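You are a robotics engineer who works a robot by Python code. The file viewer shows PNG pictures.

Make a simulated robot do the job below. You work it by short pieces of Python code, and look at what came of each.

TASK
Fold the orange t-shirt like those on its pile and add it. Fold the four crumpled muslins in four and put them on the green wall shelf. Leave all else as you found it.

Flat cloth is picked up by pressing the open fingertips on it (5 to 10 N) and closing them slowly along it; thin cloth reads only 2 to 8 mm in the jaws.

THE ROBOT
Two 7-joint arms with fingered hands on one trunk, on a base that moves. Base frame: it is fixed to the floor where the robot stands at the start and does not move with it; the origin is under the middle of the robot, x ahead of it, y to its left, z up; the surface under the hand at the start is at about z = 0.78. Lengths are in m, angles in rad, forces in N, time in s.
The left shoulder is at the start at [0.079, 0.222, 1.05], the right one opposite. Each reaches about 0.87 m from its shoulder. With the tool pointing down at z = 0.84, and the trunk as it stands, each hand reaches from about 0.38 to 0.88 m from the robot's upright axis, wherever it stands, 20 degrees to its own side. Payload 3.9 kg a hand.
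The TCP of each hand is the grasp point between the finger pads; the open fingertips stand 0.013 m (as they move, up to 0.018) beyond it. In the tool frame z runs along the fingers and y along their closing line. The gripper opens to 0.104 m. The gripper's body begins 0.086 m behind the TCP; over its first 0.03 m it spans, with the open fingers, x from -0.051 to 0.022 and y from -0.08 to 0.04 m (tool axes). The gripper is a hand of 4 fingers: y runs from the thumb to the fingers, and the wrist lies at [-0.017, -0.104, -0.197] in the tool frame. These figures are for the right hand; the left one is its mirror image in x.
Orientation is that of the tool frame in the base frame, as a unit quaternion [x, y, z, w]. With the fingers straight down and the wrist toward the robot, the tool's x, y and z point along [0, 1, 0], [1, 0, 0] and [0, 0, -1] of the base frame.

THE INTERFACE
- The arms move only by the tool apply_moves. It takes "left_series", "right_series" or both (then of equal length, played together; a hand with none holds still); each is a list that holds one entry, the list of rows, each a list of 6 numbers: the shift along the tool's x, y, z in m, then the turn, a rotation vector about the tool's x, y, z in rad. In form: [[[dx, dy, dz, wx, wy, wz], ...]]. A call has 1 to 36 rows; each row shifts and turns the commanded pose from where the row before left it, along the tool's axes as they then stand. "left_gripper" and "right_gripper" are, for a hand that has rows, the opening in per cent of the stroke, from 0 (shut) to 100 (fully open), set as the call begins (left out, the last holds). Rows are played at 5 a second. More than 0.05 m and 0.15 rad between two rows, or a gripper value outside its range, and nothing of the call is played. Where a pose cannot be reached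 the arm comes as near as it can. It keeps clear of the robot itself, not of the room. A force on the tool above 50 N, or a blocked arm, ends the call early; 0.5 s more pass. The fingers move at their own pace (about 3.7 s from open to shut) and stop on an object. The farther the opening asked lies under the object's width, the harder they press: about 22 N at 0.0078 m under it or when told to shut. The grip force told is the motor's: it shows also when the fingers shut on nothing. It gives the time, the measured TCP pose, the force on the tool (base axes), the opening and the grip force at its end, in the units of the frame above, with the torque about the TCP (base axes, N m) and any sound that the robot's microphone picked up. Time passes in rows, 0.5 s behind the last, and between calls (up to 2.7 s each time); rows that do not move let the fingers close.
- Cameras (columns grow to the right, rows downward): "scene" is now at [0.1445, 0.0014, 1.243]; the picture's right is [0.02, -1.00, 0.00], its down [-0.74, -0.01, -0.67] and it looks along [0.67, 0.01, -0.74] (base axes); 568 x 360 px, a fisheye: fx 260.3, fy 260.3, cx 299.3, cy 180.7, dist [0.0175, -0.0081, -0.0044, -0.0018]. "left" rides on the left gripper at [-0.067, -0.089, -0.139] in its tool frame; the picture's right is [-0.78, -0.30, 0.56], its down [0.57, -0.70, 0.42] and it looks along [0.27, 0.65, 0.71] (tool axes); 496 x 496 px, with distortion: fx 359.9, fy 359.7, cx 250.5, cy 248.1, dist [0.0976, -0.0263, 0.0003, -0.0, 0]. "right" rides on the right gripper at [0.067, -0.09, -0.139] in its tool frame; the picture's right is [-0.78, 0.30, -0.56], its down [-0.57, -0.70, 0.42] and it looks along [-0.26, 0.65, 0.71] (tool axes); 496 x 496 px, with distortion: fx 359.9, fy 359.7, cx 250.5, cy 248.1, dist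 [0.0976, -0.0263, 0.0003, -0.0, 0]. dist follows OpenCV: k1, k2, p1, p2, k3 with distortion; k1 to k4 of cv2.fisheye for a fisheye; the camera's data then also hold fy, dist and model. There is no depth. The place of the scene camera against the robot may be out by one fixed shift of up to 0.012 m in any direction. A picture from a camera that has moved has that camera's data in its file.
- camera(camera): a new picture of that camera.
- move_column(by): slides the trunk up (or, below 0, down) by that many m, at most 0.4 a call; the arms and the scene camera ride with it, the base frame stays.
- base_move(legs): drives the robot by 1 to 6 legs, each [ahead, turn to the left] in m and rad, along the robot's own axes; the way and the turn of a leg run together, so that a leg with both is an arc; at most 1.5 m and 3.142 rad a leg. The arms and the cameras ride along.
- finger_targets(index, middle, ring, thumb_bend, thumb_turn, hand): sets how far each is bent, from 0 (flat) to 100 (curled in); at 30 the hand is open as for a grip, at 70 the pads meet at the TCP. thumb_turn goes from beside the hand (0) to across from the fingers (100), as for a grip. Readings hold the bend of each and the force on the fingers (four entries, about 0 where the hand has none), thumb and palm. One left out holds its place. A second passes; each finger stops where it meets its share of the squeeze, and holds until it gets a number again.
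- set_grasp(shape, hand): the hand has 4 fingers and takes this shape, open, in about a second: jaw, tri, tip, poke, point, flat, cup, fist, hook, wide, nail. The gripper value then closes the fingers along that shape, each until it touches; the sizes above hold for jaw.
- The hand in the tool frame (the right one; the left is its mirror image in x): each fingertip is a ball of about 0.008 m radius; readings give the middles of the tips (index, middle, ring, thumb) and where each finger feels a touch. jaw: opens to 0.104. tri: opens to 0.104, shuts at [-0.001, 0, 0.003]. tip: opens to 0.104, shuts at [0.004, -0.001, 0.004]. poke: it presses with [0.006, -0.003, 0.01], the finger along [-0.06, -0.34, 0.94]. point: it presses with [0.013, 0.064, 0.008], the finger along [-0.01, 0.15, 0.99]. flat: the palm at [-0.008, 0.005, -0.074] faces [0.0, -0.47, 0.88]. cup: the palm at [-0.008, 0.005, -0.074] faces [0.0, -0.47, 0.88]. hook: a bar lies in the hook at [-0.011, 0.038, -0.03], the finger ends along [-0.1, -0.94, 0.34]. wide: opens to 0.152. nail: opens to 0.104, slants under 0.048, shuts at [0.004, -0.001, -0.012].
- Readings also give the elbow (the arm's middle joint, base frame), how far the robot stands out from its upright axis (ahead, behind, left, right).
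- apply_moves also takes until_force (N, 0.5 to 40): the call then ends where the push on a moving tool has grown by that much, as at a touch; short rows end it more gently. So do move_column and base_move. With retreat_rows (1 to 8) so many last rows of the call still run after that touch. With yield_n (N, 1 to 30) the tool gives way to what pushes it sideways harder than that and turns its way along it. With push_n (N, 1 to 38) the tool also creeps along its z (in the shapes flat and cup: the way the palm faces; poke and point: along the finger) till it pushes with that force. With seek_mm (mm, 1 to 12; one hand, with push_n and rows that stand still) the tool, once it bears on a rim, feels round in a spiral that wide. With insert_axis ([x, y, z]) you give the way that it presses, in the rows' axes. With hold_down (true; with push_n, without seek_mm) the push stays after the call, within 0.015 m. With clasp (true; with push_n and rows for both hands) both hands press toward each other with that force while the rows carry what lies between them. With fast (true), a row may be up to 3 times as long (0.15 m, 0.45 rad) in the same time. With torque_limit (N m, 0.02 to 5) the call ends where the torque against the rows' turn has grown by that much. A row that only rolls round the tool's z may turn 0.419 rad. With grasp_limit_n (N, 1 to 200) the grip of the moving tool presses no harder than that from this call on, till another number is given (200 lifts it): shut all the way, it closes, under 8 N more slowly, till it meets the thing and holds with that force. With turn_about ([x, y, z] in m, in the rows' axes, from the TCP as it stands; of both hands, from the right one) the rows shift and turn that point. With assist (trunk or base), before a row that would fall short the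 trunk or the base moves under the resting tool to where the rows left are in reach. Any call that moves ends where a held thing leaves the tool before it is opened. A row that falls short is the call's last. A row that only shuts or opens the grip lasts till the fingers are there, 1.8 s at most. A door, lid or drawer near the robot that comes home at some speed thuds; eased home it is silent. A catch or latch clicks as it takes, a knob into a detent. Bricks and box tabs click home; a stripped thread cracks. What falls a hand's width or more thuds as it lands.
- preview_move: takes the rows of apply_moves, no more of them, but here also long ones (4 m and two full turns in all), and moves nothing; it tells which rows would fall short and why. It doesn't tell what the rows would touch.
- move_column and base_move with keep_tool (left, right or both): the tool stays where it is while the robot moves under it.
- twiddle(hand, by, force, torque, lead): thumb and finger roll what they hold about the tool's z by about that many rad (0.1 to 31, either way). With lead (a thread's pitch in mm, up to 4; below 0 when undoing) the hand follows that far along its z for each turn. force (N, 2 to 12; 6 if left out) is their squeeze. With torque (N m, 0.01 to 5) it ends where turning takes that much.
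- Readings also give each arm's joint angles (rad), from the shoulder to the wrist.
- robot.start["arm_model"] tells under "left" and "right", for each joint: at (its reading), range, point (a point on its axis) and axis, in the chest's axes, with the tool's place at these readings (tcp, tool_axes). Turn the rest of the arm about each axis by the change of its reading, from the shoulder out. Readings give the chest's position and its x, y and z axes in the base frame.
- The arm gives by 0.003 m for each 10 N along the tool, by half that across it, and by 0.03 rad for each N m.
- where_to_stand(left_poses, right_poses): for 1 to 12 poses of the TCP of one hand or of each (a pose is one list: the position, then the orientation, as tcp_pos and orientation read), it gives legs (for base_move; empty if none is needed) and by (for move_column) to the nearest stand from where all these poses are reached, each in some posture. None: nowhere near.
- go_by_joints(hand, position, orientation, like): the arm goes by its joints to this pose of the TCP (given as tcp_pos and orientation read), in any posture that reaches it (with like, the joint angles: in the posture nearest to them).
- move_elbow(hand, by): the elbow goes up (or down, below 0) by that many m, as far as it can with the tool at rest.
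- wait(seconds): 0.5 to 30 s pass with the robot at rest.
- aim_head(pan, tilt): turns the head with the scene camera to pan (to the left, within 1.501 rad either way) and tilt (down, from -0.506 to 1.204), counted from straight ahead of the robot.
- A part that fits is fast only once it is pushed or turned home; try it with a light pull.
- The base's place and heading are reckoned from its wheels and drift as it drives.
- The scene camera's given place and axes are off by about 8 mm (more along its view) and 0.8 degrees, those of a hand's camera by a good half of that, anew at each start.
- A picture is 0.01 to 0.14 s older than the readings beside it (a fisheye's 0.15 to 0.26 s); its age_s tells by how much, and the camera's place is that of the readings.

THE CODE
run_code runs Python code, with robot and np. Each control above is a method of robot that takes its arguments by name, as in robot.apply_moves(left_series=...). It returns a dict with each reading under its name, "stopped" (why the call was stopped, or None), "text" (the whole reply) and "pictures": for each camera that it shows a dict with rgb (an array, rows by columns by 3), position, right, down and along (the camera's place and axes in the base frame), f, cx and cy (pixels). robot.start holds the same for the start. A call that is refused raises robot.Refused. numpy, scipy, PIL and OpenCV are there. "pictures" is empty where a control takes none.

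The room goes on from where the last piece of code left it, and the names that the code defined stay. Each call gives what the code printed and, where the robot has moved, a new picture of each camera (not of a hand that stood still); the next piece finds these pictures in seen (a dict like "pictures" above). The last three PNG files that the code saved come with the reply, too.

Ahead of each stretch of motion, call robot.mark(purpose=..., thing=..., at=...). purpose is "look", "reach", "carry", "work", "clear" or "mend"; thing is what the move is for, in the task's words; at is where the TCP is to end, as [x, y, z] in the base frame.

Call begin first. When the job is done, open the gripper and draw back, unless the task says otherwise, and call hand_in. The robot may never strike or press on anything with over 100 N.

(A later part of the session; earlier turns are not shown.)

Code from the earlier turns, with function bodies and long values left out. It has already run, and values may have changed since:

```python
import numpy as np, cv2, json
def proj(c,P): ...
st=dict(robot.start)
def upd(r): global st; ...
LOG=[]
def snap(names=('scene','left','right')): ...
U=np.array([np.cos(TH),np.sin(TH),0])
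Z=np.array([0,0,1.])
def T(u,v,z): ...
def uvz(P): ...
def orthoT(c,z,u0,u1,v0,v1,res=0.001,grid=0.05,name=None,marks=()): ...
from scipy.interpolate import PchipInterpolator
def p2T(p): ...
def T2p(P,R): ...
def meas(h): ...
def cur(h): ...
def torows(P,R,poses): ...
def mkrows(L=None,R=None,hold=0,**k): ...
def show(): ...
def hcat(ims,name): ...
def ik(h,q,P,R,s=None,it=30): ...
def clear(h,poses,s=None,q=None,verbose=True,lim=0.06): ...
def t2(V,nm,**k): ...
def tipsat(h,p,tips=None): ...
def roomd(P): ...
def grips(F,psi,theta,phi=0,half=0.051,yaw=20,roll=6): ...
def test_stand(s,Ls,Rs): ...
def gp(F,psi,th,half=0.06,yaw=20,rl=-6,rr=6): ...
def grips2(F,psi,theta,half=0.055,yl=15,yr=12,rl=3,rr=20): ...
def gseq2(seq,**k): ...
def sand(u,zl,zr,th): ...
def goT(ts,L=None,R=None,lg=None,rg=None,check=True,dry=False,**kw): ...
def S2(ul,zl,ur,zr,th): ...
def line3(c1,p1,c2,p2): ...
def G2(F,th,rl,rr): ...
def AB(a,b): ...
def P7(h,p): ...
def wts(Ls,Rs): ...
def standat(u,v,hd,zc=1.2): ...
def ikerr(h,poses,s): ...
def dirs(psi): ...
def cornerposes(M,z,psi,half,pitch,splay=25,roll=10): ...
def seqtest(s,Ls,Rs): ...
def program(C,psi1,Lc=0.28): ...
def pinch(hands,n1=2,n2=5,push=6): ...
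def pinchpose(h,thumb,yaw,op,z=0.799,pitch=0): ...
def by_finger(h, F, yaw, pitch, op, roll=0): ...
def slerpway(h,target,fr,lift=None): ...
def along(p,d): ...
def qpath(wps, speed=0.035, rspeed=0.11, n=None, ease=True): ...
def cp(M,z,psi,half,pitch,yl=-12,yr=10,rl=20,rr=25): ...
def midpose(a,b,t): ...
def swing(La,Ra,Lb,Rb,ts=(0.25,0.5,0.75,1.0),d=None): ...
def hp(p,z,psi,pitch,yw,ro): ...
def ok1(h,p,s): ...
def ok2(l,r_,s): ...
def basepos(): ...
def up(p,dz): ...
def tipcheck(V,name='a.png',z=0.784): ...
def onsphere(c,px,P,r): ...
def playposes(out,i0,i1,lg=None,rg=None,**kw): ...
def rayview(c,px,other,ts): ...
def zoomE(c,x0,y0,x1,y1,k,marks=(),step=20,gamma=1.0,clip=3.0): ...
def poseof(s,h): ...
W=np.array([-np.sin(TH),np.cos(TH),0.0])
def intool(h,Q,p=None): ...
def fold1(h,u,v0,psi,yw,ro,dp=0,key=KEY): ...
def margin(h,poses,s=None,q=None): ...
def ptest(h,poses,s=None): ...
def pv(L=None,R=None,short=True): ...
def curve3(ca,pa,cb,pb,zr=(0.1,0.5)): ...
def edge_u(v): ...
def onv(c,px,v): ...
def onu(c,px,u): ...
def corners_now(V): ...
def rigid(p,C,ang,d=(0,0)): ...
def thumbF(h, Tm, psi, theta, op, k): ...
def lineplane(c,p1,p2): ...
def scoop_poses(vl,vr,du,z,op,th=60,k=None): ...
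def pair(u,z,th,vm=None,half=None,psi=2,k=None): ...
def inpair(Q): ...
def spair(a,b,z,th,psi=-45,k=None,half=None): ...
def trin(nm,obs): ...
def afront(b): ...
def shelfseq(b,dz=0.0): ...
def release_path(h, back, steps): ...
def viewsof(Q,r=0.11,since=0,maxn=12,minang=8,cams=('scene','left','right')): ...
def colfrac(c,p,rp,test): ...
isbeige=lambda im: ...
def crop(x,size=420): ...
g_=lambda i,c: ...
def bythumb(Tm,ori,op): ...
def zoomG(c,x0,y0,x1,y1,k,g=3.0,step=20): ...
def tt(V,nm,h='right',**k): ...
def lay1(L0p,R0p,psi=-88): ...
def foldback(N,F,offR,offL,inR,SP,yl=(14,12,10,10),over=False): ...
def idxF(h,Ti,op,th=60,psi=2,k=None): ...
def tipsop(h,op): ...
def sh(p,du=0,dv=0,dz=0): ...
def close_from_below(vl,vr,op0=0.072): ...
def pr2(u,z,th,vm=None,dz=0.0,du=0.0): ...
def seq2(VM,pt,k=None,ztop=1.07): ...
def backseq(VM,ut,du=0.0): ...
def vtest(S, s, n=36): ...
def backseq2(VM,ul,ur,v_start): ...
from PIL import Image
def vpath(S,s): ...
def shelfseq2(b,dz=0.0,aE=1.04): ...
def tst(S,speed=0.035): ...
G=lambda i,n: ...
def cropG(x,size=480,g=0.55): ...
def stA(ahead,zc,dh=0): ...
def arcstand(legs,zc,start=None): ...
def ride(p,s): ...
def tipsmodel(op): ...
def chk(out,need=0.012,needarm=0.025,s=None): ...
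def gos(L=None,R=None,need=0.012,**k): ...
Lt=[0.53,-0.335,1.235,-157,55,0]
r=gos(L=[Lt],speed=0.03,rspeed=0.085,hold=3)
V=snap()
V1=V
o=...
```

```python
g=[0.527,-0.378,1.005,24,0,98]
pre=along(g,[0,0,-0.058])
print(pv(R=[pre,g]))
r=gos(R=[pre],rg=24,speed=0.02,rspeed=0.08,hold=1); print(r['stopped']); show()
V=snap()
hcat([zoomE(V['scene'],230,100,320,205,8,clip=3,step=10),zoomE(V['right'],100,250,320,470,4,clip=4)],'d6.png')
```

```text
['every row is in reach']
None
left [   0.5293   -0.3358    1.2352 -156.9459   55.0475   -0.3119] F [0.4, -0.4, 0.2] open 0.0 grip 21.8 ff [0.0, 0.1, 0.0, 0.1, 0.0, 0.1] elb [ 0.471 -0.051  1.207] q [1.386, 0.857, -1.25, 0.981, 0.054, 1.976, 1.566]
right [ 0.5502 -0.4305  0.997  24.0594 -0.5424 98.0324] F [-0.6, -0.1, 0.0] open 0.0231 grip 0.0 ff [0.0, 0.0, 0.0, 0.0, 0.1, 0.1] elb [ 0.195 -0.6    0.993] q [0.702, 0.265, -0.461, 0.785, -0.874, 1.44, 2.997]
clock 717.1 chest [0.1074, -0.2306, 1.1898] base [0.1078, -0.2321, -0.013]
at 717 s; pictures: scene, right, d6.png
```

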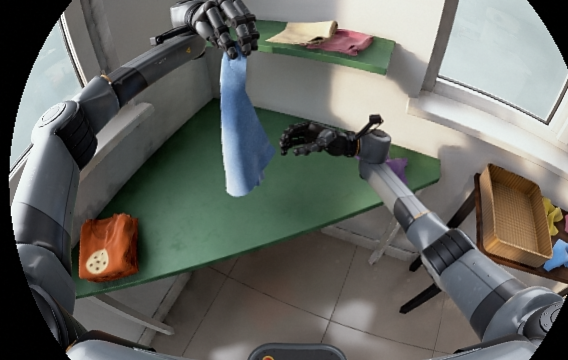

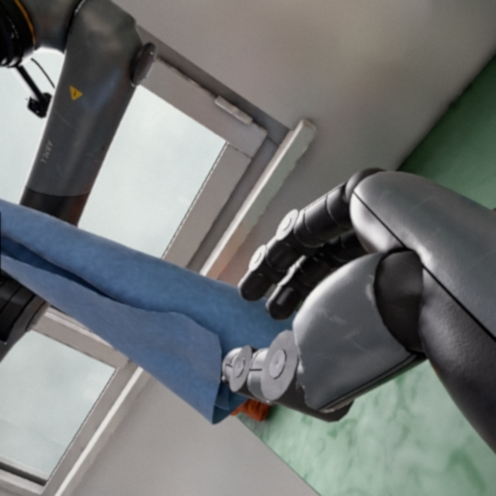

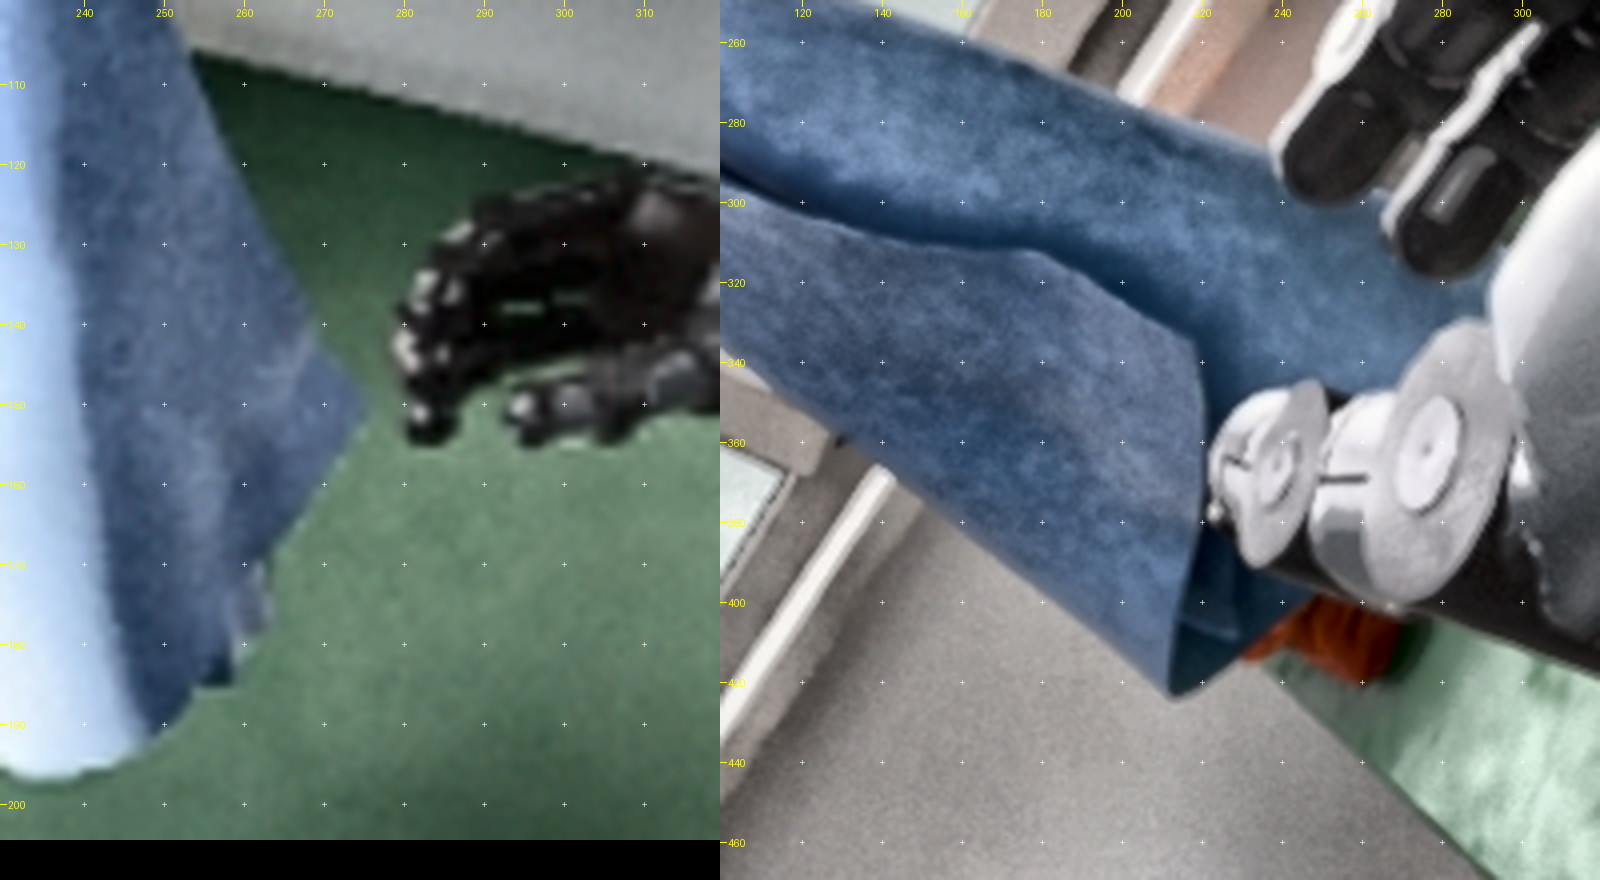

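```python
K=trin('corner',[(V['right'],(217.5,335)),(V1['right'],(168,337)),(V['scene'],(275.3,150.5))])
K2=trin('corner rr',[(V['right'],(217.5,335)),(V1['right'],(168,337))])
k1=trin('kink',[(V['right'],(178,312)),(V1['right'],(143,326.5)),(V['scene'],(268,141))])
k3=trin('bottom bend',[(V['right'],(212,423)),(V1['right'],(167,440))])
P_,R_=meas('right')
for q in (K,K2,k1,k3): print(np.round(R_.T@(T(*q)-P_),4))
print(np.round(proj(V['scene'],T(*tipsat('right',cur('right'))[3])),1),np.round(proj(V['right'],T(*tipsat('right',cur('right'))[3])),1))
```

```text
corner [ 0.539 -0.393  1.006] ab [0.659 0.103] [[-0.1, -1.2], [-0.2, 0.0], [0.1, 0.3]]
corner rr [ 0.539 -0.395  1.006] ab [0.66  0.102] [[0.1, -0.3], [-0.1, 0.2]]
kink [ 0.542 -0.38   1.031] ab [0.652 0.115] [[3.2, -1.7], [-4.2, -3.3], [0.2, 1.9]]
bottom bend [ 0.484 -0.31   0.96 ] ab [0.561 0.123] [[0.9, -0.5], [-0.8, 0.6]]
[0.0038 0.0053 0.0395]
[0.0039 0.0043 0.0384]
[0.0264 0.0128 0.0537]
[-0.0555 -0.0114  0.1306]
[296.3 151.8] [241.9 365.7]
at 717 s; pictures: none, as the robot has not moved
```

```python
g=along(cur('right'),[0.005,0.005,0.056])
r=gos(R=[g],speed=0.015); print(r['stopped']); show()
V=snap()
hcat([zoomE(V['scene'],230,100,320,205,8,clip=3,step=10),zoomE(V['right'],140,240,340,440,4.4,clip=4)],'d6.png')
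```

```text
None
left [   0.5294   -0.3356    1.235  -156.9459   55.0475   -0.3119] F [0.3, -0.2, 0.4] open 0.0 grip 22.5 ff [0.0, 0.1, 0.1, 0.0, 0.1, 0.0] elb [ 0.471 -0.051  1.207] q [1.386, 0.857, -1.25, 0.981, 0.054, 1.976, 1.566]
right [ 0.5323 -0.3782  1.0096 23.9748 -0.4107 97.9119] F [-0.3, 0.0, -0.1] open 0.0231 grip 0.0 ff [0.0, 0.1, 0.1, 0.0, 0.1, 0.0] elb [ 0.172 -0.618  0.985] q [0.642, 0.36, -0.679, 1.059, -0.71, 1.213, 3.016]
clock 719.1 chest [0.1074, -0.2304, 1.19] base [0.1078, -0.2321, -0.013]
at 719 s; pictures: scene, right, d6.png
```

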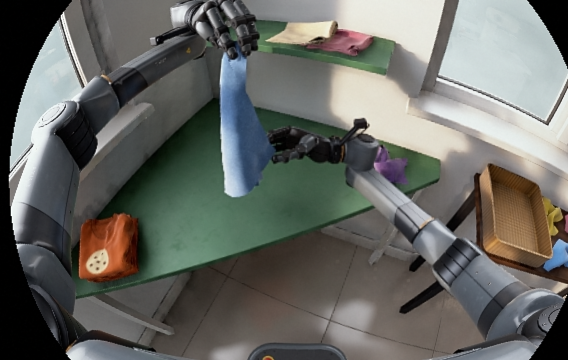

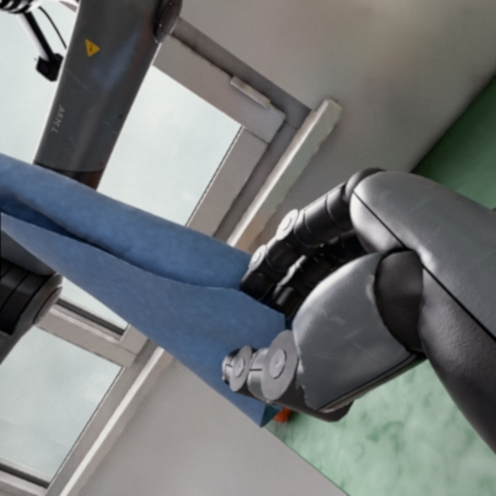

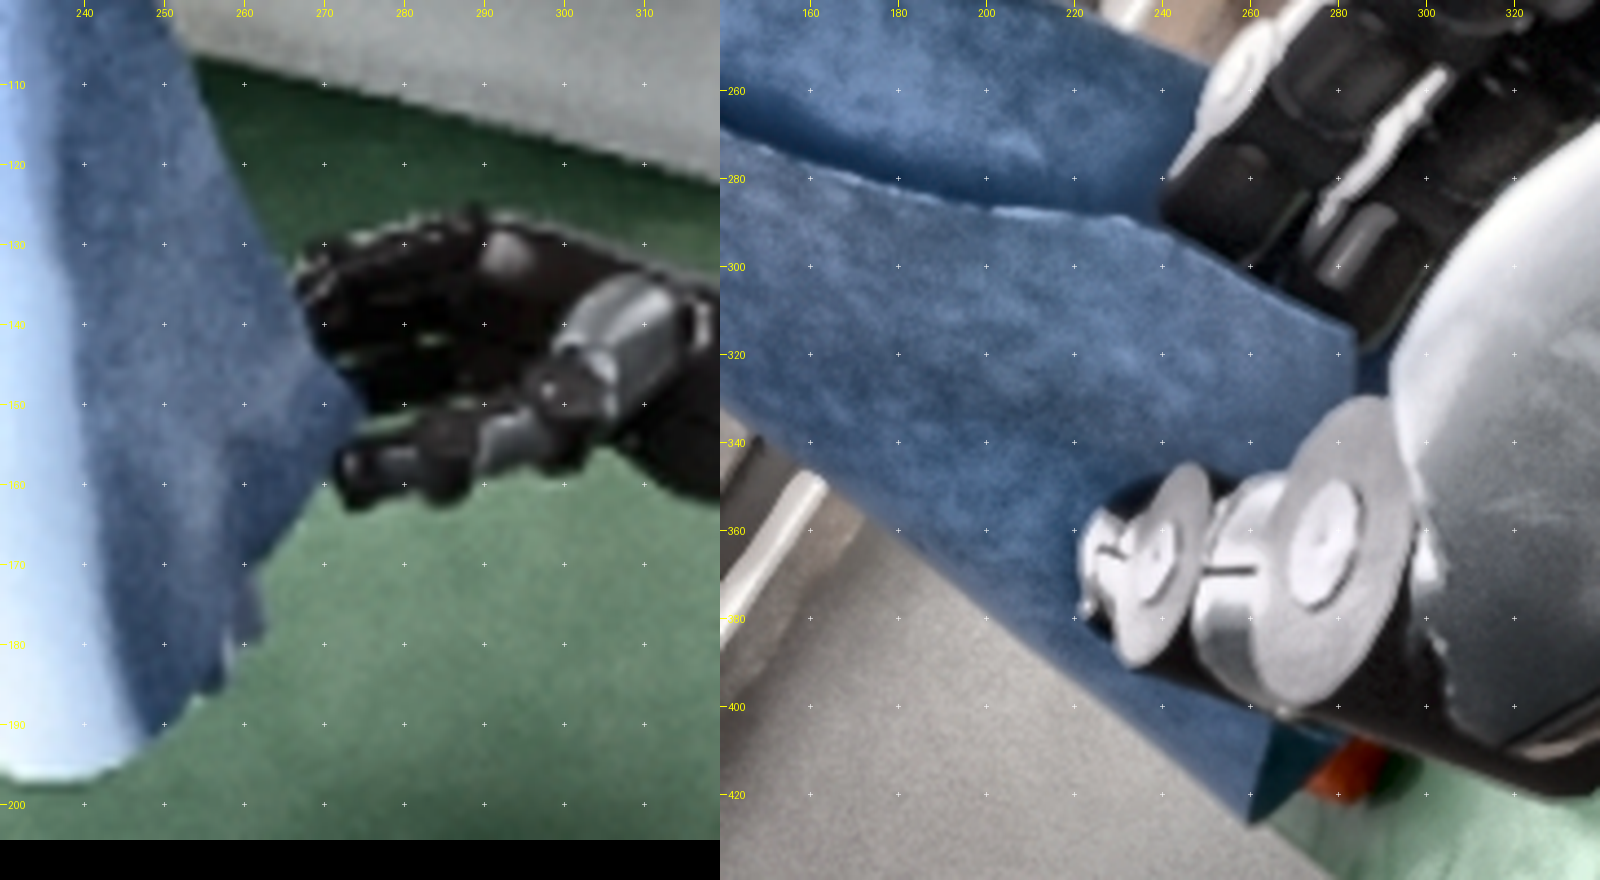

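```python
K=trin('corner',[(V['right'],(284,315)),(LOG[-2]['right'],(217.5,335)),(V1['right'],(168,337))])
P_,R_=meas('right'); print(np.round(R_.T@(T(*K)-P_),4))
g=along(cur('right'),[0,0,0.001])
r=goT([0.6,1.6],R=[g,g],rg=0); print(r['stopped']); show()
V=snap()
hcat([zoomE(V['scene'],230,100,320,205,8,clip=3,step=10),zoomE(V['right'],140,240,340,440,4.4,clip=4)],'d6.png')
```

```text
corner [ 0.539 -0.396  1.006] ab [0.662 0.101] [[-1.8, 3.1], [0.9, -1.1], [0.5, -1.1]]
[-0.0005 -0.0008 -0.0199]
None
left [   0.5294   -0.3357    1.2351 -156.9459   55.0475   -0.3119] F [0.4, -0.4, 0.3] open 0.0 grip 21.8 ff [0.1, 0.0, 0.0, 0.0, 0.0, 0.1] elb [ 0.471 -0.051  1.207] q [1.386, 0.857, -1.25, 0.981, 0.054, 1.976, 1.566]
right [ 0.5319 -0.3769  1.0095 23.9748 -0.4107 97.9119] F [-0.4, 0.0, 0.2] open 0.0 grip 21.4 ff [0.0, 0.0, 0.0, 0.1, 0.1, 0.0] elb [ 0.171 -0.618  0.985] q [0.641, 0.358, -0.679, 1.063, -0.712, 1.211, 3.016]
clock 722.2 chest [0.1074, -0.2305, 1.19] base [0.1078, -0.2321, -0.014]
at 722 s; pictures: scene, right, d6.png
```

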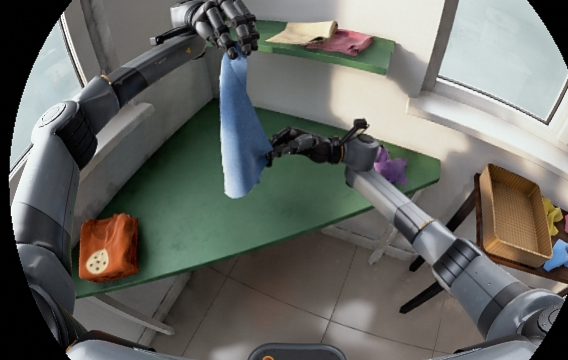

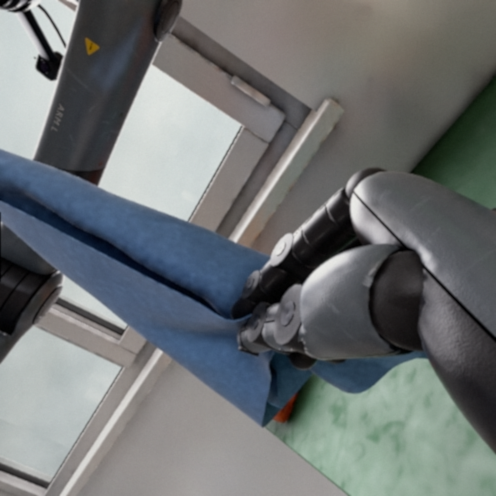

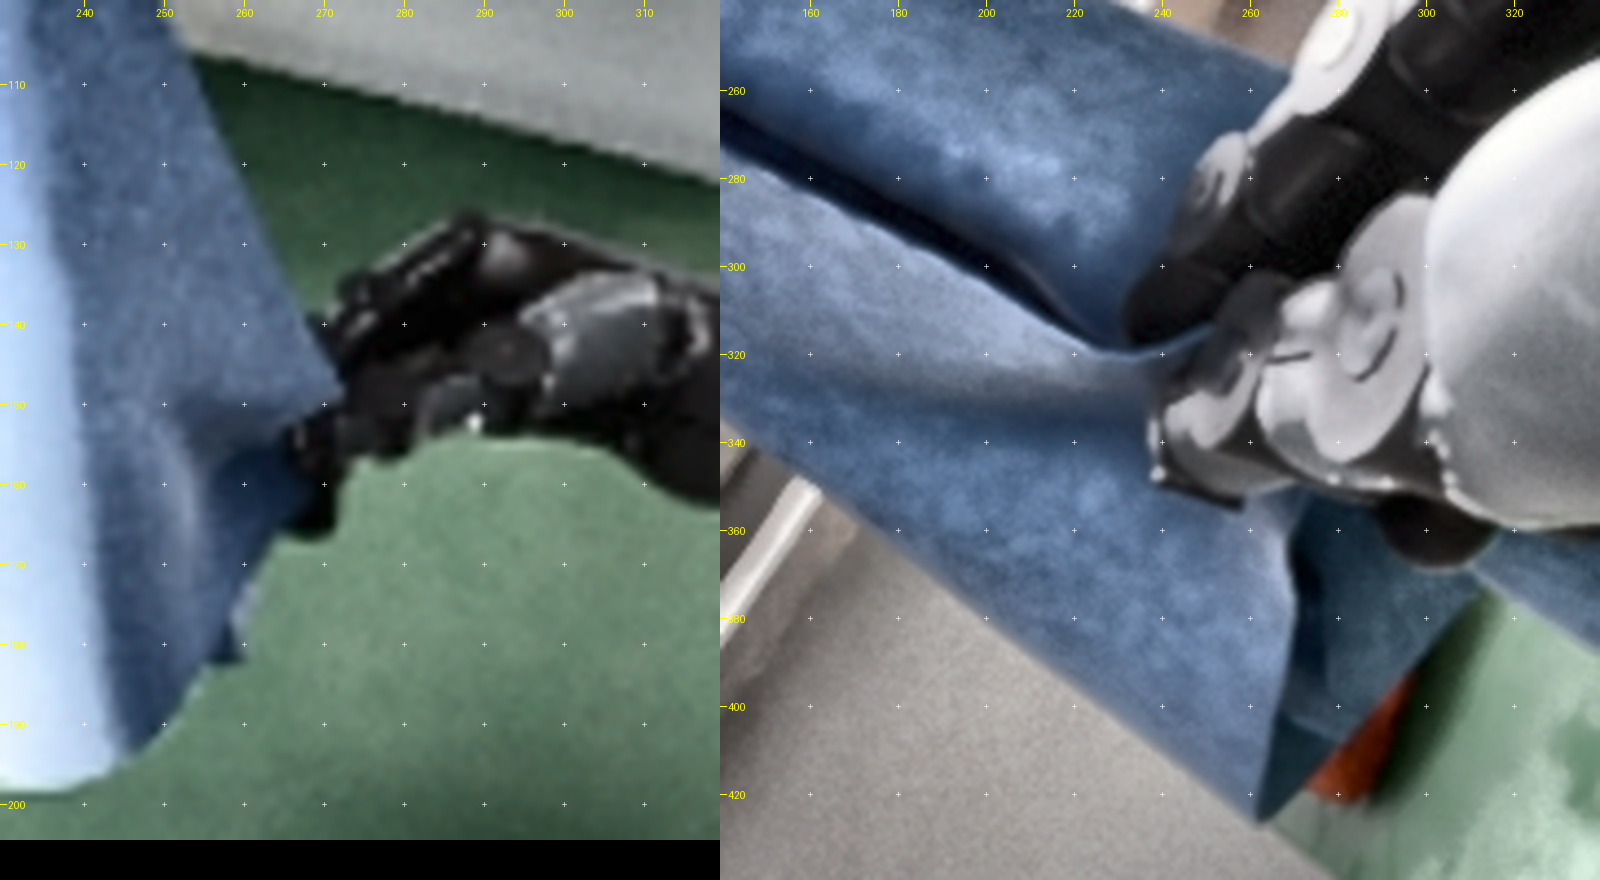

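```python
def daz(p,h='right',ang=12):
    P_,R_=p2T(p); sg=1 if h=='right' else -1; dd=uvz(R_@np.array([sg*np.sin(np.radians(ang)),0,np.cos(np.radians(ang))])); y=uvz(R_[:,1])
    return round(np.degrees(np.arctan2(dd[1],dd[0]))),round(np.degrees(np.arcsin(dd[2]))),round(np.degrees(np.arctan2(y[1],y[0])))
for pos in ((0.52,-0.40,1.19),(0.55,-0.45,1.19)):
  for ori in ((-60,30,0),(-60,30,20),(-75,30,10),(-75,35,30),(-60,15,10),(-45,25,0)):
    Rt=list(pos)+list(ori); c=cur('right')
    S=[midpose(c,Rt,0.33),midpose(c,Rt,0.66),Rt]; S[0][0]-=0.04; S[0][1]-=0.08; S[1][1]-=0.08;S[1][0]-=0.03
    t=pv(R=S)[0][:90]
    q,m=clear('right',S,verbose=False); print(pos,ori,t,np.round(q,2),m,daz(Rt))
```

```text
(0.52, -0.4, 1.19) (-60, 30, 0) every row is in reach [ 2.89  0.22 -2.17  1.87  1.91 -1.32  2.29] 0.079 (-37, -58, -60)
(0.52, -0.4, 1.19) (-60, 30, 20) every row is in reach [ 2.78  0.51 -2.12  2.18  1.44 -1.3   2.71] 0.08 (-9, -47, -60)
(0.52, -0.4, 1.19) (-75, 30, 10) every row is in reach [ 2.84  0.2  -2.14  1.8   1.95 -1.46  2.49] 0.082 (-36, -53, -75)
(0.52, -0.4, 1.19) (-75, 35, 30) every row is in reach [ 2.61  0.45 -1.99  2.11  1.39 -1.64  2.9 ] 0.086 (-17, -37, -75)
(0.52, -0.4, 1.19) (-60, 15, 10) every row is in reach [ 2.88  0.44 -2.18  1.98  1.92 -1.12  2.32] 0.075 (-3, -64, -60)
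(0.52, -0.4, 1.19) (-45, 25, 0) every row is in reach [ 2.92  0.41 -2.21  2.06  1.72 -1.08  2.23] 0.075 (-18, -62, -45)
(0.55, -0.45, 1.19) (-60, 30, 0) every row is in reach [ 2.8   0.29 -2.27  1.87  1.78 -1.28  2.27] 0.061 (-37, -58, -60)
(0.55, -0.45, 1.19) (-60, 30, 20) every row is in reach [ 2.79  0.52 -2.29  2.15  1.35 -1.15  2.69] 0.062 (-9, -47, -60)
(0.55, -0.45, 1.19) (-75, 30, 10) every row is in reach [ 2.74  0.27 -2.22  1.8   1.82 -1.42  2.46] 0.064 (-36, -53, -75)
(0.55, -0.45, 1.19) (-75, 35, 30) every row is in reach [ 2.23  0.65 -1.85  2.09  1.03 -1.84  2.74] 0.067 (-17, -37, -75)
(0.55, -0.45, 1.19) (-60, 15, 10) every row is in reach [ 2.79  0.5  -2.26  1.95  1.8  -1.08  2.27] 0.057 (-3, -64, -60)
(0.55, -0.45, 1.19) (-45, 25, 0) every row is in reach [ 2.81  0.49 -2.29  2.04  1.57 -1.06  2.2 ] 0.057 (-18, -62, -45)
at 723 s; pictures: scene
```

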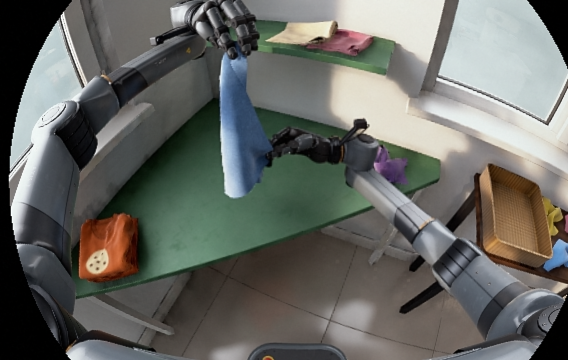

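```python
def trace(h,poses,every=3,q=None,s=None):
    s=s or st; q=s[h+'_joint angles'] if q is None else q
    for i,p in enumerate(poses):
        q,e=ik(h,q,*p2T(p),s,it=40)
        if i%every==0 or i==len(poses)-1: print('  ',i,np.round(p,2).tolist(),np.round(q,2),round(e,3))
    return q
Rp=[[0.505,-0.43,1.05,-5,10,90],[0.485,-0.45,1.11,-35,25,70],[0.52,-0.42,1.17,-48,38,40],[0.58,-0.375,1.21,-55,45,5]]
Lp=[[0.55,-0.27,1.19,-130,48,-3],[0.59,-0.265,1.125,-90,38,-15],[0.60,-0.22,1.05,-35,20,-55],[0.54,-0.20,0.985,35,0,-85]]
a,out=mkrows(Lp,Rp,speed=0.035)
print(len(out['left']))
print(pv(Lp,Rp,short=False))
qr=trace('right',out['right']); ql=trace('left',out['left'],6)
print(chk(out))
for pin in ([0.56,-0.31,0.975,50,0,-85],[0.56,-0.31,0.975,70,0,-85]): print(pv(Lp+[pin],Rp+[Rp[-1]])); trace('left',[pin],q=ql)
```

```text
34
['every row is in reach']
   0 [0.53, -0.38, 1.01, 21.81, 0.37, 97.48] [ 0.62  0.41 -0.71  1.13 -0.66  1.15  2.99] 0.0
   3 [0.51, -0.41, 1.03, 5.52, 6.39, 93.91] [ 0.4   0.52 -0.57  1.48 -0.74  0.86  2.95] 0.0
   6 [0.5, -0.43, 1.06, -9.1, 11.39, 87.73] [ 0.24  0.62 -0.49  1.77 -0.88  0.55  2.98] 0.0
   9 [0.49, -0.45, 1.08, -23.29, 17.79, 78.92] [ 0.24  0.92 -0.6   2.06 -0.9   0.05  2.99] 0.0
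   12 [0.49, -0.45, 1.11, -34.81, 24.87, 70.17] [ 0.53  1.25 -0.95  2.31 -0.71 -0.54  2.87] 0.0
   15 [0.49, -0.44, 1.13, -41.89, 30.47, 60.29] [ 0.8   1.2  -1.14  2.45 -0.42 -0.99  2.5 ] 0.0
   18 [0.51, -0.43, 1.16, -46.02, 35.11, 48.56] [ 1.04  0.99 -1.22  2.44 -0.2  -1.42  2.22] 0.0
   21 [0.52, -0.42, 1.17, -48.44, 38.63, 38.09] [ 1.22  0.8  -1.25  2.34 -0.07 -1.72  2.07] 0.0
   24 [0.54, -0.41, 1.19, -50.49, 41.44, 28.77] [ 1.36  0.63 -1.27  2.2   0.02 -1.93  1.97] 0.0
   27 [0.55, -0.39, 1.2, -52.3, 43.6, 19.64] [ 1.82  0.61 -1.54  2.09  0.49 -1.99  2.23] 0.0
   30 [0.57, -0.38, 1.21, -53.91, 44.84, 10.86] [ 2.03  0.47 -1.64  1.91  0.77 -2.    2.25] 0.0
   33 [0.58, -0.37, 1.21, -55.0, 45.0, 5.0] [ 2.12  0.37 -1.68  1.75  0.92 -2.    2.22] 0.0
   0 [0.53, -0.33, 1.23, -155.19, 54.47, -0.31] [ 1.37  0.9  -1.25  1.02  0.04  1.95  1.56] 0.0
   6 [0.55, -0.27, 1.18, -124.83, 47.02, -4.66] [ 1.15  1.35 -1.2   1.41 -0.02  1.55  1.51] 0.0
   12 [0.59, -0.27, 1.13, -90.35, 38.05, -14.89] [ 1.04  1.56 -1.23  1.64 -0.02  1.07  1.62] 0.0
   18 [0.6, -0.23, 1.07, -48.16, 25.68, -46.62] [ 0.86  1.72 -1.29  1.84  0.26  0.78  1.84] 0.0
   24 [0.59, -0.22, 1.03, -15.75, 15.33, -63.05] [ 0.65  1.89 -1.24  2.26  1.25  0.46  1.23] 0.0
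   30 [0.56, -0.2, 0.99, 21.15, 4.67, -79.26] [-0.49  1.56 -0.08  2.5   2.47  0.71  0.21] 0.0
   33 [0.54, -0.2, 0.98, 35.0, -0.0, -85.0] [-0.65  0.6   0.07  2.5   2.81  0.42 -0.73] 0.0
[]
['every row is in reach']
   0 [0.56, -0.31, 0.98, 50.0, 0.0, -85.0] [-0.46 -0.05 -0.36  2.36  2.16  0.61 -0.89] 0.0
["left hand would fall short: row 5 (row 5: the arm would meet the robot's body; short by 0.022 m and 0.122 rad; another posture of the arm reaches the last pose; with assi"]
   0 [0.56, -0.31, 0.98, 70.0, 0.0, -85.0] [-0.49 -0.39 -0.55  2.2   1.45  0.81 -0.59] 0.0
at 723 s; pictures: scene
```

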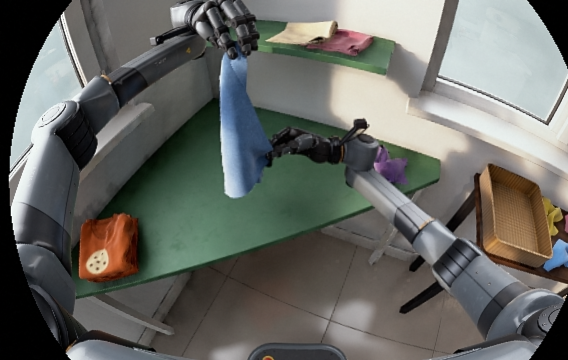

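```python
def frame(P,x,z):
    z=np.array(z,float); z/=np.linalg.norm(z); x=np.array(x,float); x-=z*(x@z); x/=np.linalg.norm(x)
    M=np.stack([U,W,Z],1); R=M@np.stack([x,np.cross(z,x),z],1); return T2p(T(*P),R)
def Linv(P,tilt,m=45,az=-90):
    t=np.array([np.cos(np.radians(az)),np.sin(np.radians(az)),0]); fw=np.array([-t[1],t[0],0]); e=fw*np.sin(np.radians(tilt))-np.array([0,0,1])*np.cos(np.radians(tilt)); g=np.radians(30-m)
    z=np.cos(g)*t-np.sin(g)*e; i=np.sin(g)*t+np.cos(g)*e; return frame(P,-i,z)
def Rnor(P,tilt,g=33,az=90):
    t=np.array([np.cos(np.radians(az)),np.sin(np.radians(az)),0]); fw=np.array([t[1],-t[0],0]); e=fw*np.sin(np.radians(tilt))-np.array([0,0,1])*np.cos(np.radians(tilt)); g=np.radians(g)
    z=np.cos(g)*e+np.sin(g)*t; i=-np.sin(g)*e+np.cos(g)*t; return frame(P,i,z)
SP=0.218
path_=[(0.60,1.075,5,10),(0.60,1.02,10,25),(0.55,0.95,25,38),(0.49,0.875,38,48),(0.445,0.815,45,55)]
vs_=[-0.47,-0.475,-0.48,-0.485,-0.49]
Lp=[Linv((u,v+SP,z),tl) for (u,z,tl,tr),v in zip(path_,vs_)]; Rp=[Rnor((u,v,z),tr,g) for (u,z,tl,tr),v,g in zip(path_,vs_,(45,42,38,35,33))]
print(np.round(Lp,2)); print(np.round(Rp,2))
Lm=list(midpose(cur('left'),Lp[0],0.5)); Rm=list(midpose(cur('right'),Rp[0],0.5)); Lm[:3]=[0.56,-0.26,1.165]; Rm[:3]=[0.565,-0.44,1.04]
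a,out=mkrows([Lm]+Lp,[Rm]+Rp,speed=0.035); print(len(out['left']))
print([l[:260] for l in robot.preview_move(**a)['text'].split('\n') if 'fingertips' not in l])
ql=trace('left',out['left'],4); qr=trace('right',out['right'],4); print(chk(out))
print(np.round(np.linalg.norm(out['left'][:,:3]-out['right'][:,:3],axis=1),3))
```

```text
[[   0.6    -0.25    1.08 -180.     -5.     75.  ]
 [   0.6    -0.26    1.02 -180.    -10.     75.  ]
 [   0.55   -0.26    0.95 -180.    -25.     75.  ]
 [   0.49   -0.27    0.88 -180.    -38.     75.  ]
 [   0.44   -0.27    0.82 -180.    -45.     75.  ]]
[[ 0.6  -0.47  1.08  0.   10.   45.  ]
 [ 0.6  -0.47  1.02  0.   25.   42.  ]
 [ 0.55 -0.48  0.95  0.   38.   38.  ]
 [ 0.49 -0.48  0.88  0.   48.   35.  ]
 [ 0.44 -0.49  0.82  0.   55.   33.  ]]
26
['every row is in reach']
   0 [0.53, -0.33, 1.23, -159.46, 54.13, 3.18] [ 1.38  0.87 -1.24  0.99  0.03  1.98  1.53] 0.0
   4 [0.55, -0.28, 1.2, -177.0, 40.37, 31.35] [ 1.28  1.05 -1.17  1.09 -0.14  1.99  1.09] 0.0
   8 [0.56, -0.26, 1.15, 177.81, 23.09, 50.69] [ 1.1   1.23 -1.05  1.25 -0.26  1.86  0.64] 0.0
   12 [0.59, -0.25, 1.11, 178.74, 2.24, 70.11] [ 0.87  1.3  -0.93  1.34 -0.32  1.67  0.09] 0.0
   16 [0.6, -0.26, 1.03, -179.98, -8.54, 75.06] [ 0.75  1.26 -0.93  1.33 -0.41  1.56 -0.21] 0.0
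   20 [0.53, -0.26, 0.93, -180.0, -29.62, 75.0] [ 0.43  1.38 -0.89  1.69 -0.6   1.13 -0.59] 0.0
   24 [0.45, -0.27, 0.82, -180.0, -44.06, 75.0] [ 0.17  1.34 -0.93  1.87 -0.78  0.74 -0.86] 0.0
   25 [0.44, -0.27, 0.82, -180.0, -45.0, 75.0] [ 0.15  1.33 -0.94  1.87 -0.79  0.71 -0.89] 0.0
   0 [0.53, -0.38, 1.01, 23.3, -0.44, 96.55] [ 0.66  0.41 -0.74  1.09 -0.65  1.17  2.99] 0.0
   4 [0.55, -0.42, 1.03, 16.2, 0.22, 82.06] [ 0.74  0.61 -0.8   1.22 -0.68  1.01  2.99] 0.0
   8 [0.57, -0.45, 1.05, 8.92, 2.66, 67.29] [ 0.88  0.83 -0.95  1.36 -0.66  0.79  2.99] 0.0
   12 [0.59, -0.46, 1.07, 1.67, 6.11, 52.32] [ 1.23  1.05 -1.34  1.51 -0.54  0.49  2.99] 0.0
   16 [0.6, -0.47, 1.04, 0.07, 21.38, 42.49] [ 1.07  1.07 -1.27  1.63 -0.59  0.21  2.69] 0.0
   20 [0.53, -0.48, 0.93, 0.07, 41.54, 36.87] [ 0.19  0.7  -0.62  1.71 -0.78  0.25  1.9 ] 0.0
   24 [0.45, -0.49, 0.82, 0.01, 53.93, 33.29] [-0.22  0.31 -0.36  1.57 -0.74  0.66  1.24] 0.0
   25 [0.44, -0.49, 0.82, 0.0, 55.0, 33.0] [-0.24  0.29 -0.35  1.55 -0.73  0.7   1.19] 0.0
[('right', 'shelf', -0.004, 'knuckle', 14)]
[0.227 0.223 0.219 0.218 0.218 0.219 0.219 0.219 0.218 0.217 0.216 0.215 0.216 0.216 0.218 0.219 0.218 0.218 0.218 0.218 0.218 0.218 0.218 0.218 0.218 0.218]
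at 723 s; pictures: scene
```

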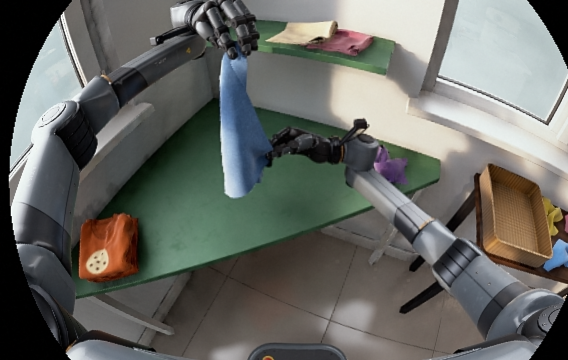

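```python
path_=[(0.575,1.065,5,18),(0.575,1.01,10,28),(0.54,0.945,25,38),(0.49,0.875,38,48),(0.445,0.815,45,55)]
vs_=[-0.425,-0.435,-0.45,-0.465,-0.475]
Lp=[Linv((u,v+SP,z),tl) for (u,z,tl,tr),v in zip(path_,vs_)]; Rp=[Rnor((u,v,z),tr,g) for (u,z,tl,tr),v,g in zip(path_,vs_,(45,42,38,35,33))]
Lm=list(midpose(cur('left'),Lp[0],0.5)); Rm=list(midpose(cur('right'),Rp[0],0.5)); Lm[:3]=[0.55,-0.235,1.16]; Rm[:3]=[0.55,-0.415,1.035]
a,out=mkrows([Lm]+Lp,[Rm]+Rp,speed=0.035)
print([l[:260] for l in robot.preview_move(**a)['text'].split('\n') if 'fingertips' not in l],chk(out,0.025))
print(np.round(np.linalg.norm(out['left'][:,:3]-out['right'][:,:3],axis=1),3))
robot.mark(purpose='work',thing='blue muslin',at=list(T(*Rp[-1][:3])))
r=gos(L=[Lm,Lp[0]],R=[Rm,Rp[0]],speed=0.03,need=0.025); print(r['stopped']); show()
V=snap()
Image.fromarray(V['scene']['rgb']).resize((1136,720),Image.LANCZOS).save('s.png')
```

```text
['every row is in reach'] [('left', 'table', 0.023, 'knuckle', 24)]
[0.227 0.223 0.22  0.219 0.219 0.22  0.22  0.219 0.218 0.217 0.217 0.217 0.217 0.218 0.218 0.218 0.218 0.218 0.218 0.218 0.218 0.218 0.218 0.218 0.218]
None
left [   0.5742   -0.2079    1.0651 -179.7264   -4.8572   75.2137] F [1.3, -0.6, 0.8] open 0.0 grip 22.1 ff [0.0, 0.0, 0.1, 0.0, 0.0, 0.1] elb [0.369 0.141 1.175] q [0.658, 1.452, -0.894, 1.471, -0.29, 1.607, -0.202]
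right [ 0.5754 -0.4256  1.0656  0.1865 18.0926 45.1933] F [-0.1, 0.1, 0.2] open 0.0 grip 21.6 ff [0.0, 0.1, 0.1, 0.0, 0.0, 0.0] elb [ 0.145 -0.754  1.194] q [1.234, 1.115, -1.381, 1.749, -0.737, 0.164, 3.021]
clock 727.0 chest [0.1073, -0.2304, 1.1892] base [0.1078, -0.2321, -0.014]
at 727 s; pictures: scene, right, left, s.png
```

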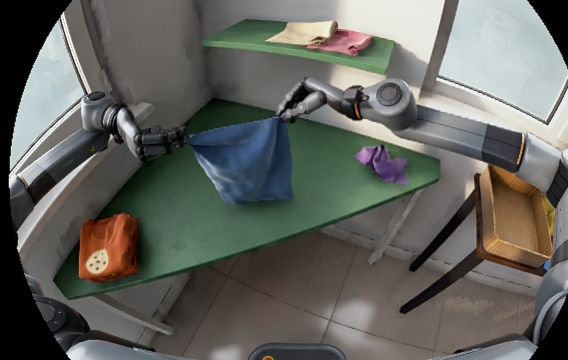

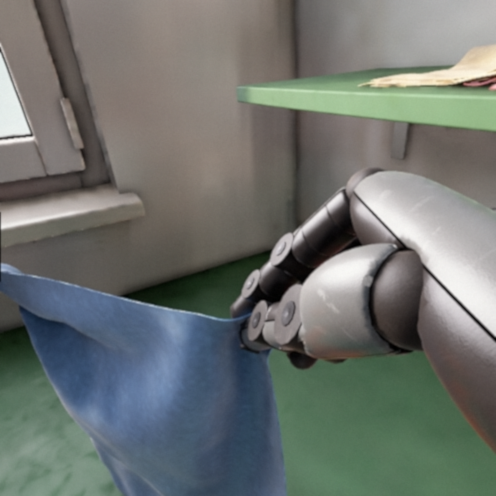

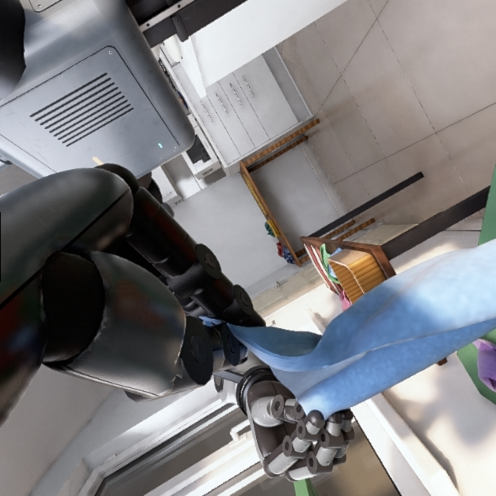

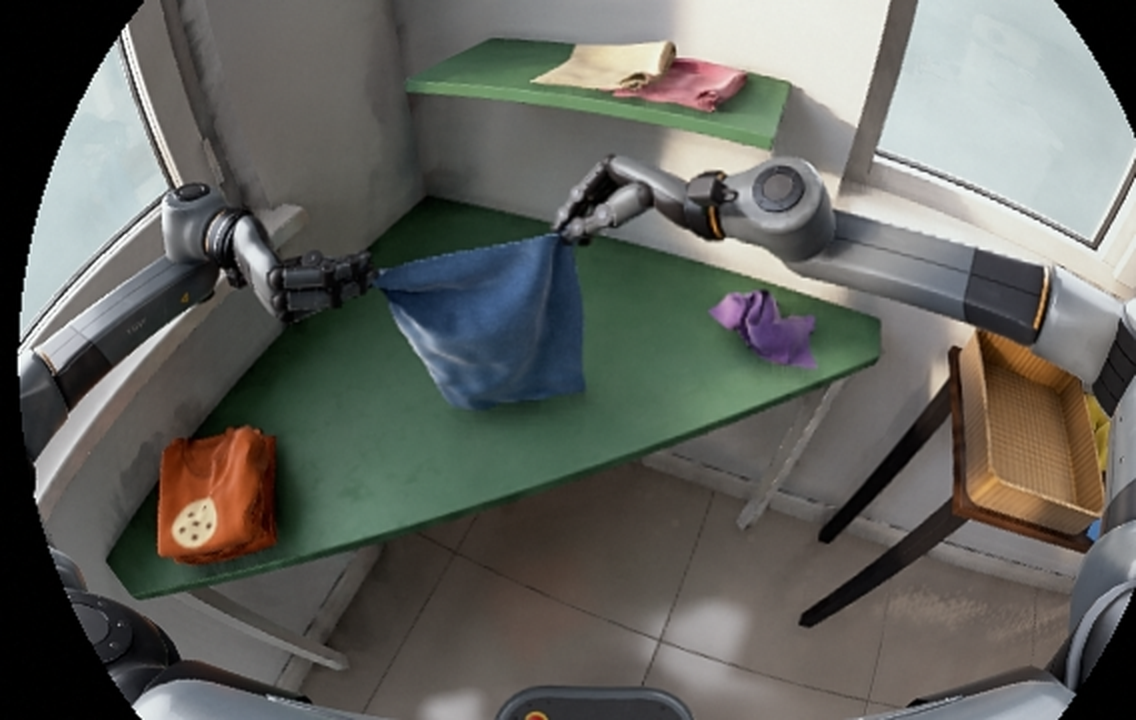

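```python
print([round(edge_u(v),4) for v in(-0.25,-0.3,-0.38,-0.47)])
r=gos(L=Lp[1:],R=Rp[1:],speed=0.025,need=0.015); print(r['stopped']); show()
V=snap()
orthoT(V['scene'],0.785,0.36,0.76,-0.60,-0.12,res=0.0006,name='o.png')
```

```text
[np.float64(0.4522), np.float64(0.4541), np.float64(0.4573), np.float64(0.4608)]
None
left [  0.4452  -0.2569   0.814  179.9696 -44.6966  75.0867] F [1.4, -0.4, 0.7] open 0.0 grip 21.8 ff [0.1, 0.0, 0.0, 0.0, 0.1, 0.0] elb [0.305 0.173 1.112] q [0.141, 1.37, -0.951, 1.869, -0.73, 0.723, -0.953]
right [ 0.4443 -0.4738  0.8145  0.0128 55.187  33.1082] F [0.0, -0.2, 0.2] open 0.0 grip 21.9 ff [0.1, 0.1, 0.0, 0.1, 0.0, 0.0] elb [-0.066 -0.521  0.91 ] q [-0.26, 0.237, -0.342, 1.555, -0.794, 0.705, 1.197]
clock 731.5 chest [0.1073, -0.2304, 1.1898] base [0.1078, -0.2321, -0.014]
at 732 s; pictures: scene, right, left, o.png
```

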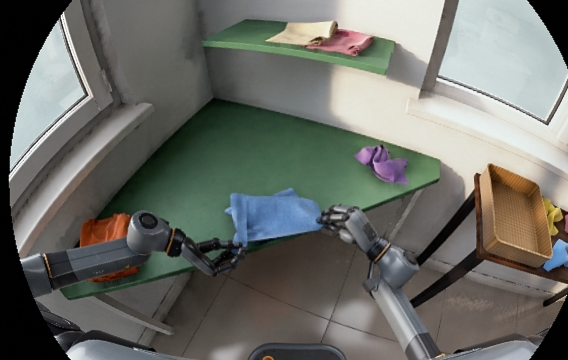

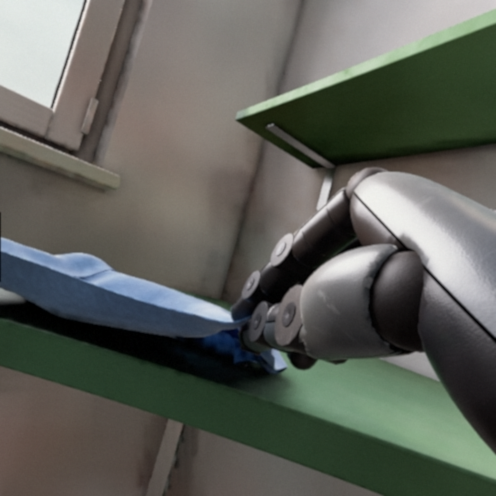

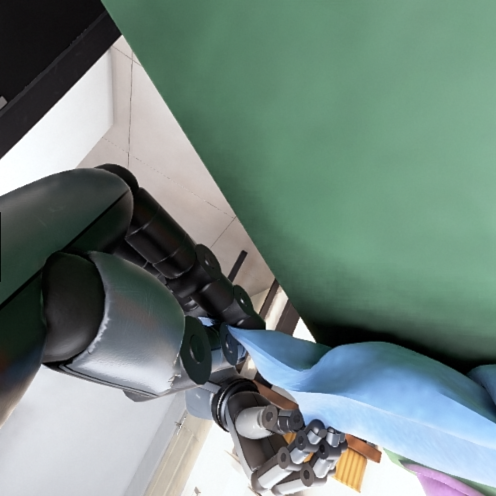

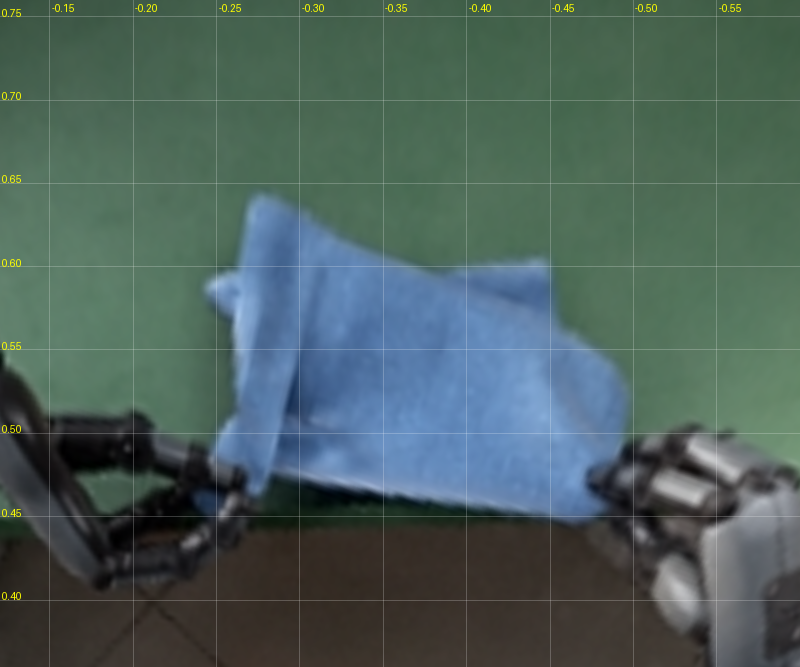

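```python
L0=sh(cur('left'),-0.013,0.010,-0.006); R0_=sh(cur('right'),-0.013,0,-0.010)
r=goT([0.8],L=[L0],R=[R0_]); print(r['stopped'],st['left_ft_force'],st['right_ft_force'])
robot.mark(purpose='mend',thing='blue muslin corner',at=list(T(0.44,-0.25,0.79)))
S=[sh(L0,0,0.002,0),sh(L0,-0.004,0.02,-0.002),sh(L0,-0.015,0.055,-0.002)]
r=goT([0.6,1.2,1.8],L=S,lg=35); print(r['stopped']); show()
V=snap()
orthoT(V['scene'],0.785,0.36,0.70,-0.55,-0.12,res=0.0005,name='o.png')
```

```text
None [1.9, -2.3, 0.8] [-0.3, 1.8, 0.1]
Traceback (most recent call last):
  File "code369", line 5, in <module>
    r=goT([0.6,1.2,1.8],L=S,lg=35); print(r['stopped']); show()
  File "code93", line 12, in goT
    if 'fall short' in tx: raise Exception(tx)
                           ^^^^^^^^^^^^^^^^^^^
Exception: left hand would fall short: row 1, 2, 3 (row 1: the arm would meet the robot's body; short by 0.0 m and 0.105 rad; another posture of the arm reaches the last pose; with assist the robot looks for a place from which the rows are in reach)
left fingertips at the last pose, as now bent (base frame): [[0.464, -0.03, 0.805], [0.451, -0.046, 0.808], [0.441, -0.047, 0.826], [0.457, -0.037, 0.815]]
at 733 s; pictures: scene, right, left
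```

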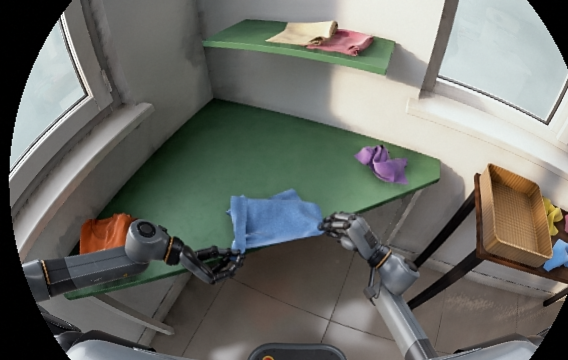

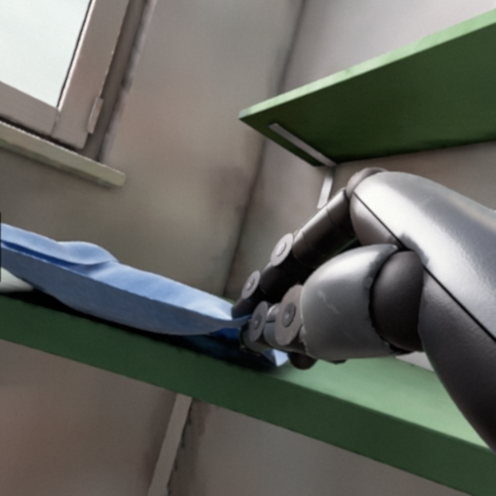

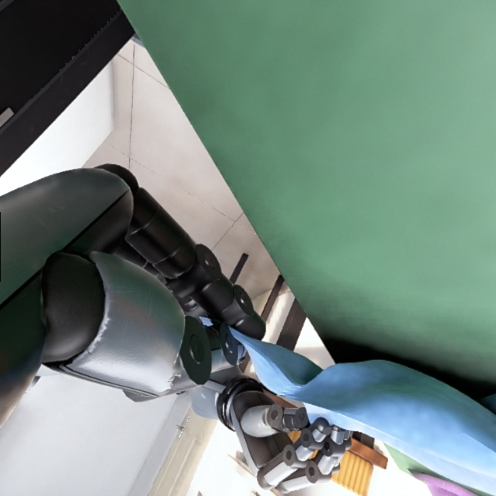

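```python
print(np.round(cur('left'),3),np.round(L0,3))
def goT(ts,L=None,R=None,lg=None,rg=None,check=True,dry=False,**kw):
    a={};out={}
    t=np.arange(1,int(round(ts[-1]/0.2))+1)*0.2
    for h,w in(('left',L),('right',R)):
        if w is None: continue
        c=np.array(cur(h),float); w=np.array([c]+[list(x) for x in w],float)
        w[:,3:]=np.degrees(np.unwrap(np.radians(w[:,3:]),axis=0))
        out[h]=PchipInterpolator([0]+list(ts),w)(t); a[h+'_series']=[torows(*meas(h),out[h])]
    if check or dry:
        tx=robot.preview_move(**a)['text']
        if dry: print([l for l in tx.split('\n') if 'fingertips' not in l]); return out
        if 'fall short' in tx: raise Exception(tx)
    if lg is not None: a['left_gripper']=lg
    if rg is not None: a['right_gripper']=rg
    return upd(robot.apply_moves(**a,**kw))
L0=np.array(cur('left'))
S=[sh(L0,0,0.0,0),sh(L0,-0.004,0.018,-0.002),sh(L0,-0.015,0.055,-0.002)]
r=goT([0.6,1.2,1.8],L=S,lg=35); print(r['stopped']); show()
V=snap()
orthoT(V['scene'],0.785,0.36,0.70,-0.55,-0.12,res=0.0005,name='o.png')
```

```text
[   0.432   -0.247    0.808 -179.98   -45.146   75.301] [  0.432  -0.247   0.808 179.97  -44.697  75.087]
None
left [  0.4172  -0.1915   0.8063 179.8174 -45.1603  75.2916] F [1.4, -0.3, 0.7] open 0.0351 grip 0.0 ff [0.0, 0.0, 0.0, 0.0, 0.0, 0.0] elb [0.272 0.196 1.147] q [-0.119, 1.504, -0.833, 1.92, -0.588, 0.749, -1.203]
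right [ 0.4318 -0.4741  0.8049  0.0607 55.0477 33.1147] F [0.0, -0.3, 0.0] open 0.0 grip 22.2 ff [0.0, 0.1, 0.0, 0.0, 0.0, 0.0] elb [-0.074 -0.518  0.911] q [-0.29, 0.237, -0.339, 1.55, -0.784, 0.733, 1.171]
clock 735.9 chest [0.1072, -0.2303, 1.1898] base [0.1078, -0.2321, -0.013]
at 736 s; pictures: scene, left, o.png
```

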